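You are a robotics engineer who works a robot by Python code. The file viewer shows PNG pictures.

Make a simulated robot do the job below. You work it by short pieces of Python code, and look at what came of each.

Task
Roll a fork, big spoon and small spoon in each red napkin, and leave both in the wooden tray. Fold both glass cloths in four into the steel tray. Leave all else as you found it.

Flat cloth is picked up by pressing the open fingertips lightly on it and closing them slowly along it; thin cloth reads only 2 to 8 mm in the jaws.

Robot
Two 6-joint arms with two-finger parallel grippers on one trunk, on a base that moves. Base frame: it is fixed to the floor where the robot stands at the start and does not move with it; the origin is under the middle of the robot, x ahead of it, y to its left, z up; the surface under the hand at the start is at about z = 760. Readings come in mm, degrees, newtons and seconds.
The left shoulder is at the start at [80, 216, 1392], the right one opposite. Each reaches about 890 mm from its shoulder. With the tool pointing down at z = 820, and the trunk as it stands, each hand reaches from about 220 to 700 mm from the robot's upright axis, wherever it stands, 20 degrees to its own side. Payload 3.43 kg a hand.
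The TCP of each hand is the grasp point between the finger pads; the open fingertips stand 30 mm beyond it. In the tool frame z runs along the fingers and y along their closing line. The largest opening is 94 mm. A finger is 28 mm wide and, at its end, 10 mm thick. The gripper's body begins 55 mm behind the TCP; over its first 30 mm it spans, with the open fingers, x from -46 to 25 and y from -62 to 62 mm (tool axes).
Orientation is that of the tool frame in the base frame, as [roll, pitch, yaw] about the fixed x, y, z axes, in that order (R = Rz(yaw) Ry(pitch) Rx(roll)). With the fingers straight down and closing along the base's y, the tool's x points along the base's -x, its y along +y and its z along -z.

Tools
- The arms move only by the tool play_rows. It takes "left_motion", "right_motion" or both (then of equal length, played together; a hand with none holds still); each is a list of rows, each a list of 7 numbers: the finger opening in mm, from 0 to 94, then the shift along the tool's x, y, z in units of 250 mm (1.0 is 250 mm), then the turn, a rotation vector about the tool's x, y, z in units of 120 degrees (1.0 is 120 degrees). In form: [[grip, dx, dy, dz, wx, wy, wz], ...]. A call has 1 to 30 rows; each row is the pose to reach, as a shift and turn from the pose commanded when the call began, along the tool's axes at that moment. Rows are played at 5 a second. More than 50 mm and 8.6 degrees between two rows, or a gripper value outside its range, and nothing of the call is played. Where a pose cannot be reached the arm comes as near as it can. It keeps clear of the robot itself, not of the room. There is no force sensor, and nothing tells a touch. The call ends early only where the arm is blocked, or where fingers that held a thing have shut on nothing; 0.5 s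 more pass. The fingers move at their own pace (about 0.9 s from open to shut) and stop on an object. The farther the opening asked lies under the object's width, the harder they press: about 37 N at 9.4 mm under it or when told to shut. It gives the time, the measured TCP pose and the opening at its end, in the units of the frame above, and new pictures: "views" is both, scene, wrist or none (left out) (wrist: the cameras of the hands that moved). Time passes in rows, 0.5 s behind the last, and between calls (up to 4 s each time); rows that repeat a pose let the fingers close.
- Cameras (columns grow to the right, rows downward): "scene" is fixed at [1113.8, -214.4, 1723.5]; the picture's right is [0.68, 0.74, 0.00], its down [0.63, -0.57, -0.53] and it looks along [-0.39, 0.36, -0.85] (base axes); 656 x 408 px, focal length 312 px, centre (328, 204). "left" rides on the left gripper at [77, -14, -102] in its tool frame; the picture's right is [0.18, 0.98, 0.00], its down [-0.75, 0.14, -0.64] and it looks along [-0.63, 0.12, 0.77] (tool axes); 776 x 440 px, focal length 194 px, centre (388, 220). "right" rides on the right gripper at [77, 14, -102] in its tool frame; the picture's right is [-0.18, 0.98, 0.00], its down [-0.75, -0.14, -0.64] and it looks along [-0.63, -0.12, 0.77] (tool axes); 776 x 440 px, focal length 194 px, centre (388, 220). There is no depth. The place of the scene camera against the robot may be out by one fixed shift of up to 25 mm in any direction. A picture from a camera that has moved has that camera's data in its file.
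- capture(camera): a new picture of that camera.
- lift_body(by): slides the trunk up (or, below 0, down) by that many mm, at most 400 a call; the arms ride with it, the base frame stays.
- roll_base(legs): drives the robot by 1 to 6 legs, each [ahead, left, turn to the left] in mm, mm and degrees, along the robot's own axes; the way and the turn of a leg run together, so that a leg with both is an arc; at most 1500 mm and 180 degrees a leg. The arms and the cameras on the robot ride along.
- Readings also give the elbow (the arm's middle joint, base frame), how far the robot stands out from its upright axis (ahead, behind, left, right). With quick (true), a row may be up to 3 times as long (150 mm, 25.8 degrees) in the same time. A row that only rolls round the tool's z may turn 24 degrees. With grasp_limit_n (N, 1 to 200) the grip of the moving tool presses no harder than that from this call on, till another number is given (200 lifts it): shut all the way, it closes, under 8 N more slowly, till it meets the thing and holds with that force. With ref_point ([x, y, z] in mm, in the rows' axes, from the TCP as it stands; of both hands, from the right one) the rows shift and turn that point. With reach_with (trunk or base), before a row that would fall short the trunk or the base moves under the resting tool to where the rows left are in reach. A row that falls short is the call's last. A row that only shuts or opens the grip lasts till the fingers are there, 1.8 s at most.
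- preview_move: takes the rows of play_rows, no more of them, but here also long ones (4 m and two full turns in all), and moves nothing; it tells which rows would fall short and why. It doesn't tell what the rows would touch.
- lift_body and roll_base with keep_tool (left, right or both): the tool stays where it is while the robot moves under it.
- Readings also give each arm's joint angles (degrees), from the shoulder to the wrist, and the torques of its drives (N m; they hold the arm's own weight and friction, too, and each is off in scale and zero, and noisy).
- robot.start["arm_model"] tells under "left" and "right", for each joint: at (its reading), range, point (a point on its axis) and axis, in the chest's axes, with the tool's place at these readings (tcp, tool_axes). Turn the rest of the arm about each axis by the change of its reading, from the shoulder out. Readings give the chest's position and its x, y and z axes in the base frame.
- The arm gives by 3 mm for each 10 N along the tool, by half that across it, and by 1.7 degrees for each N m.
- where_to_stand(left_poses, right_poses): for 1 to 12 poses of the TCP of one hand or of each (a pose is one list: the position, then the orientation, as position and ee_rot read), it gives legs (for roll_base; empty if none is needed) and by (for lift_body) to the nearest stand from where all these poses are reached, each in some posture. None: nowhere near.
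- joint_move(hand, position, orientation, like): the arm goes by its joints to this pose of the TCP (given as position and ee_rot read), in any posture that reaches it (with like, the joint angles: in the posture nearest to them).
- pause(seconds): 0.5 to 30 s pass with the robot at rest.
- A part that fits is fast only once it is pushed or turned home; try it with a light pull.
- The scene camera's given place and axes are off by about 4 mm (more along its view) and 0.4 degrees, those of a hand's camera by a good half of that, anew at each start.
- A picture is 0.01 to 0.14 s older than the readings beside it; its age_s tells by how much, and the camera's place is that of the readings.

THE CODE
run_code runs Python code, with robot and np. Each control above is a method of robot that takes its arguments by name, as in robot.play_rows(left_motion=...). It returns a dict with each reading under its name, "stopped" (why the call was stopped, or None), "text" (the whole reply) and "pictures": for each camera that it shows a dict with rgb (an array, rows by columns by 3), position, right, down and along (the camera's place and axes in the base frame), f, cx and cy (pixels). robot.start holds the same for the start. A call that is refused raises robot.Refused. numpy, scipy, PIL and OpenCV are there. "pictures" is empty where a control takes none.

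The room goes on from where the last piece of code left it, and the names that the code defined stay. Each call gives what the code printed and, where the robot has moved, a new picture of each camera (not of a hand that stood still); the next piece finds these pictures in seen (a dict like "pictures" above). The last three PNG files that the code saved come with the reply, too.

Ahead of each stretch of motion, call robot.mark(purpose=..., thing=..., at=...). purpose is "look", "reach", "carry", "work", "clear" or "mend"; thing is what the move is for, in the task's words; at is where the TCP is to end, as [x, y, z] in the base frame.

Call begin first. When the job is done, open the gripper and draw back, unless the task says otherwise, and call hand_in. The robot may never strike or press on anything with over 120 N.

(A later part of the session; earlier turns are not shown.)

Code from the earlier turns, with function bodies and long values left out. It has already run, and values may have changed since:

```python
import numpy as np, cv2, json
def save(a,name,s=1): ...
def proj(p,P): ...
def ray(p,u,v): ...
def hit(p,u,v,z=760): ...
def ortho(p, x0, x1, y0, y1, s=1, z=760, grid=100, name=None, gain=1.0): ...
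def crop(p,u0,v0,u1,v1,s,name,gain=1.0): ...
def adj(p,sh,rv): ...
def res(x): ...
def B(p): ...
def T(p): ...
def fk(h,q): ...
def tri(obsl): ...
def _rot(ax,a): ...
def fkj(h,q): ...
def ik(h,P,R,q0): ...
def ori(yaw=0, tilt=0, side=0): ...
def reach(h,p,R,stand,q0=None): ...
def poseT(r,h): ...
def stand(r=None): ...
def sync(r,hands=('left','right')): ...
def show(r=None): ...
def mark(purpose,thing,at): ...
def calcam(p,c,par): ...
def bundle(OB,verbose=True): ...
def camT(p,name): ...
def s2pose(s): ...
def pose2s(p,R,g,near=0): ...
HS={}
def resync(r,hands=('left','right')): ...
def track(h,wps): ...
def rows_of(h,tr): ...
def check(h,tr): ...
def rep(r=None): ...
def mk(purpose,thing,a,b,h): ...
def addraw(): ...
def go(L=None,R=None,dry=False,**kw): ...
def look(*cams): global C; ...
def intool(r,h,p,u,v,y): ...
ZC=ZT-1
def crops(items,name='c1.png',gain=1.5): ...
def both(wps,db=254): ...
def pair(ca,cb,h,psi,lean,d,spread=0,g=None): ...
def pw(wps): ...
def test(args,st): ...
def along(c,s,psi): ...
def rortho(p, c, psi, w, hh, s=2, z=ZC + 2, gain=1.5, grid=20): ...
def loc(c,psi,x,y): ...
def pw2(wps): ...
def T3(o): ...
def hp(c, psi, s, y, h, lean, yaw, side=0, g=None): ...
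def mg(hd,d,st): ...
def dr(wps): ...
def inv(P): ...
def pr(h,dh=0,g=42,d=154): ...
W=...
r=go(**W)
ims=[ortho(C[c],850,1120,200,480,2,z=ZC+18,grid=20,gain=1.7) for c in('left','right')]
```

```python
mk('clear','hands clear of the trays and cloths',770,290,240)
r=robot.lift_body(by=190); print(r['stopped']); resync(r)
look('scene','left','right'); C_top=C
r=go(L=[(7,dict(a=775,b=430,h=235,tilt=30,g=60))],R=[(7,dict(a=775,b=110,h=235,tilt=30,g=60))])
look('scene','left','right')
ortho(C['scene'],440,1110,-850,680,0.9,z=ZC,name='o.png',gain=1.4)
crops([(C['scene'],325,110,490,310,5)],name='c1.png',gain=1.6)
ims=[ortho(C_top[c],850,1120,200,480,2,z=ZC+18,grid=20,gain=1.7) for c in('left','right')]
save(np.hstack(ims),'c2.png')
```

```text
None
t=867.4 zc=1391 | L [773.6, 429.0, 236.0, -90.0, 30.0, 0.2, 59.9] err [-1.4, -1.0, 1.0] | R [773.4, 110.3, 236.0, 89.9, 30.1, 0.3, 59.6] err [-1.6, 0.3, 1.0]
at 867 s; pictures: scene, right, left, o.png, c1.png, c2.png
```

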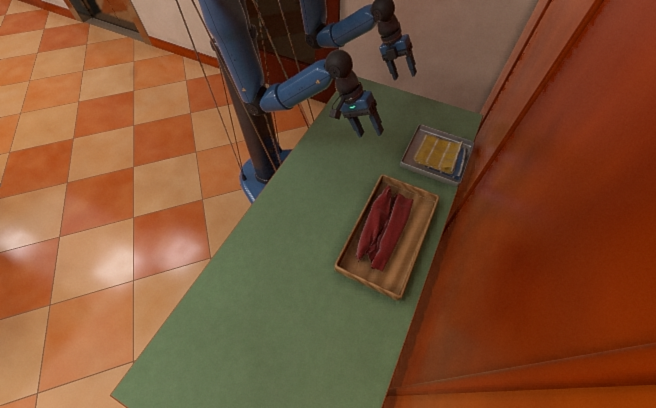

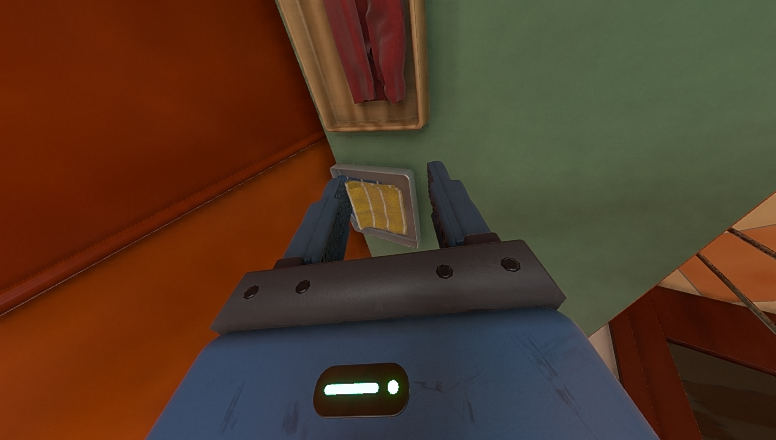

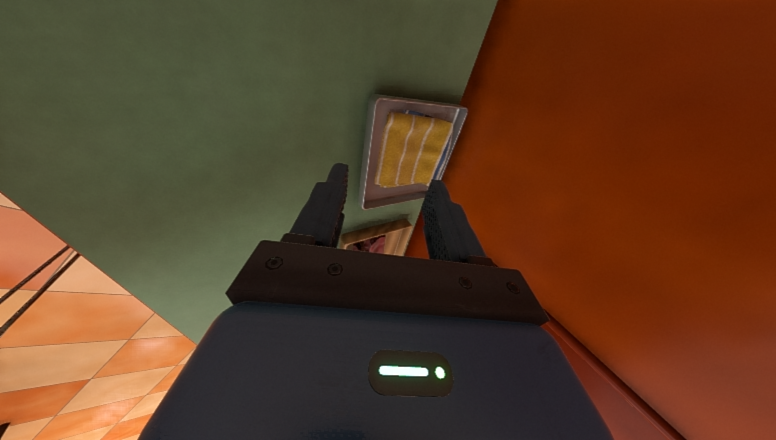

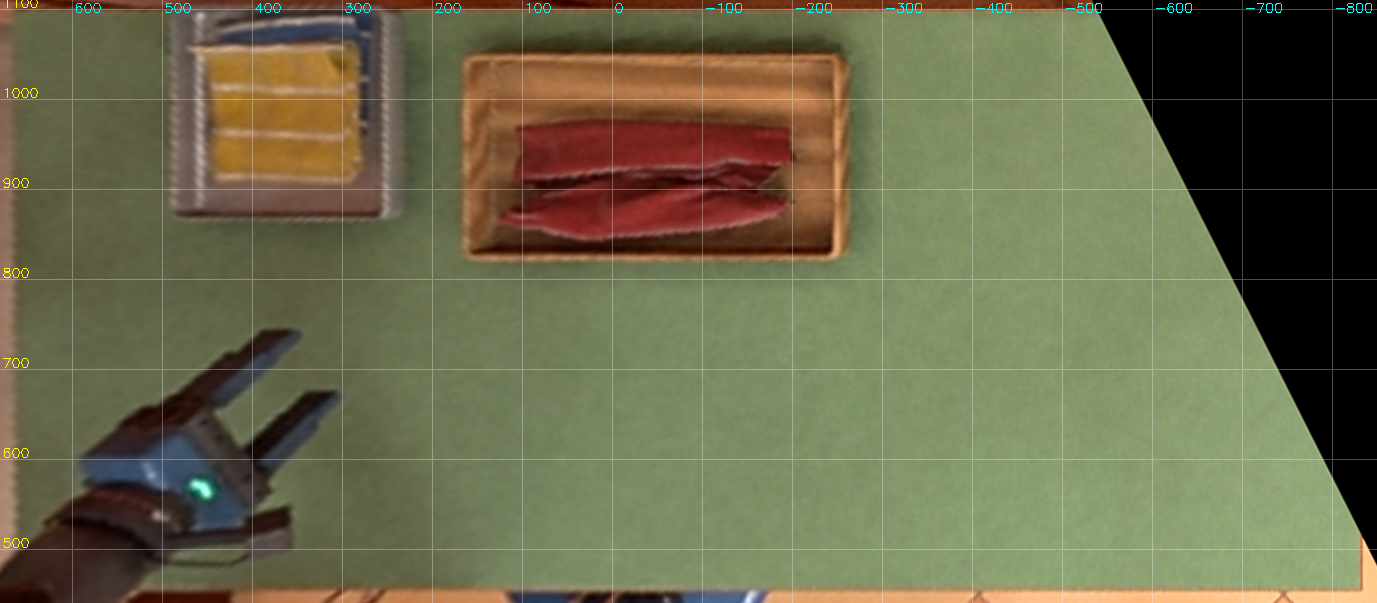

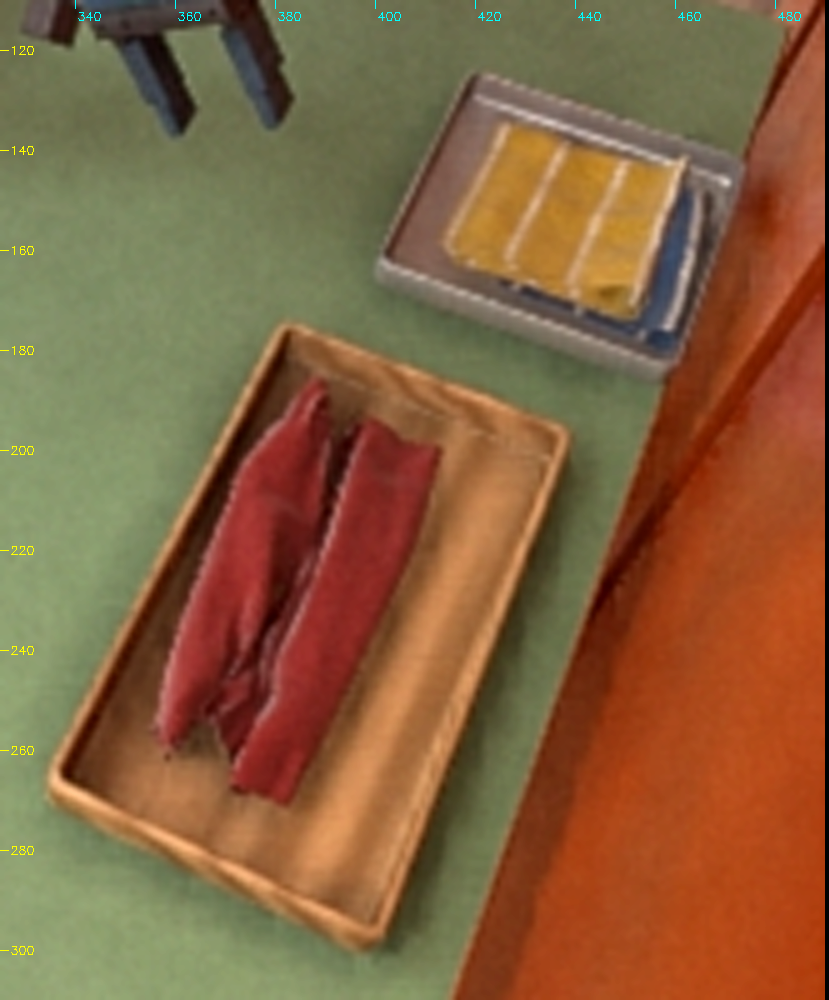

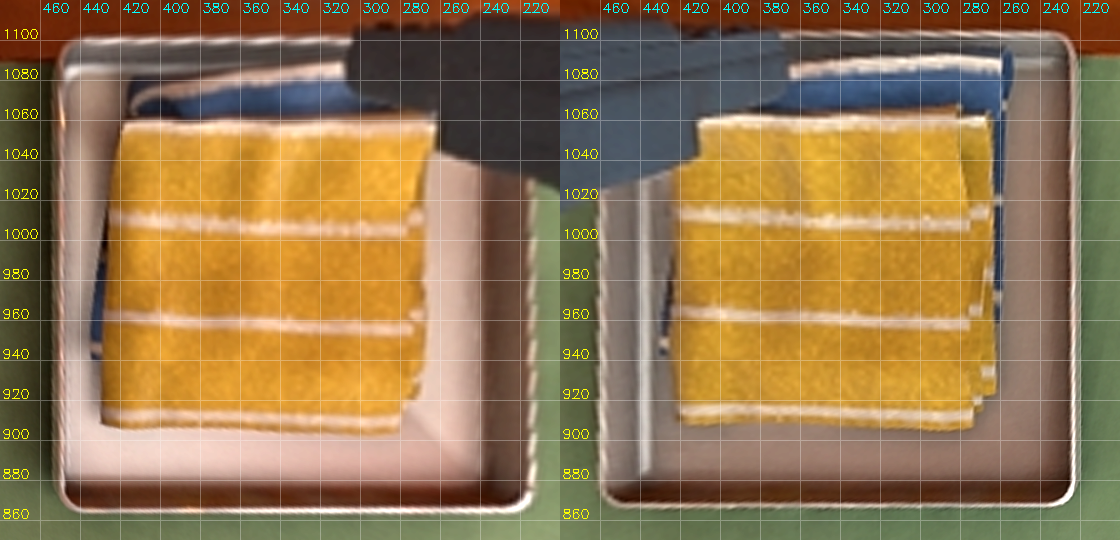

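```python
s0=robot.start['pictures']['scene']['rgb']; s1=C['scene']['rgb']
save(np.hstack([cv2.resize(x[40:408,90:520],None,fx=1.8,fy=1.8,interpolation=cv2.INTER_CUBIC) for x in(s0,s1)]),'cmp.png')
crops([(C['right'],300,0,450,140,6)],name='c2.png',gain=2.0)
```

```text
at 867 s; pictures: cmp.png, c2.png
```

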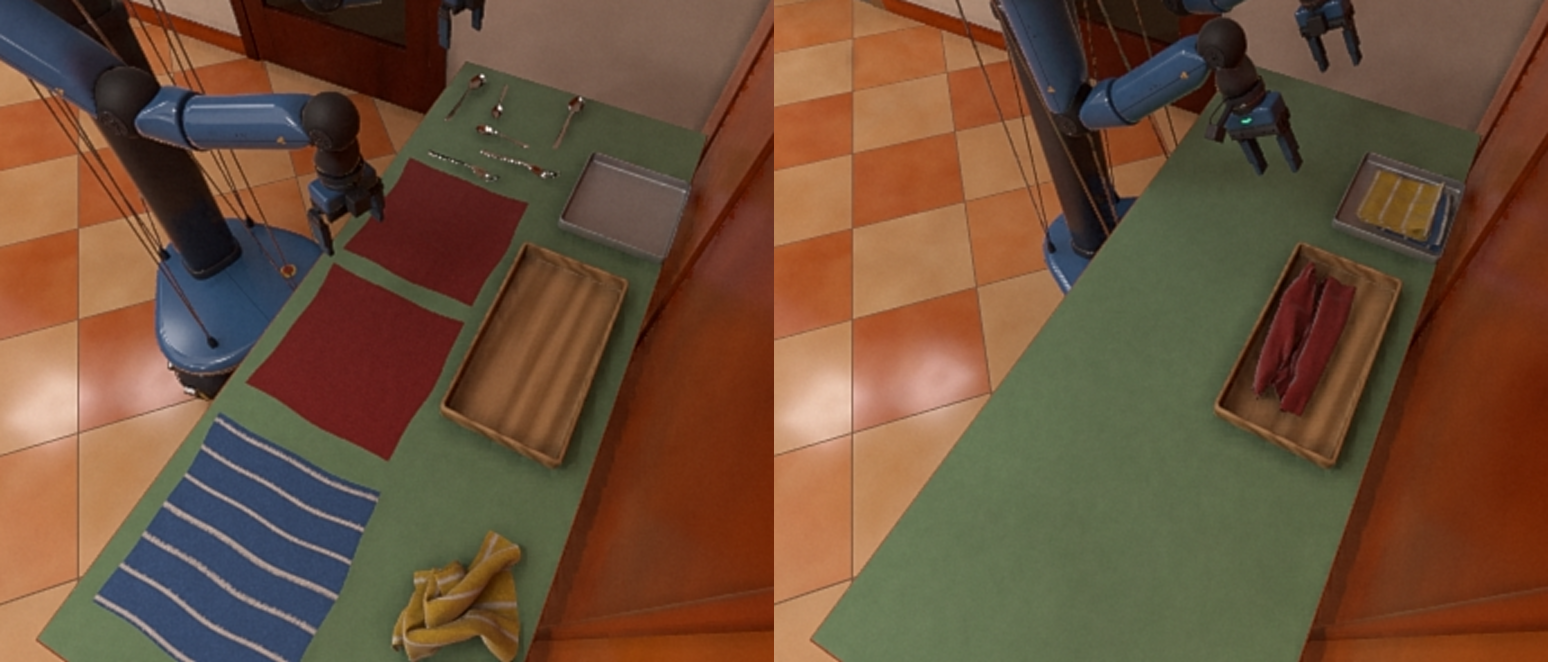

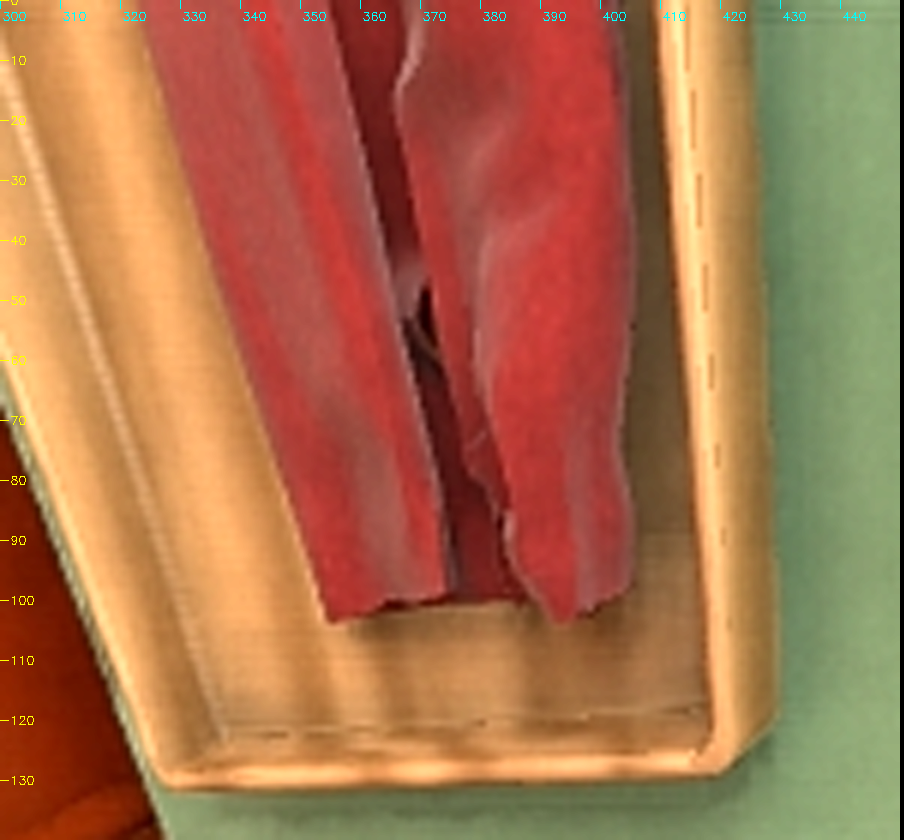

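Request:
hand_in()

```text
Handed in.
```

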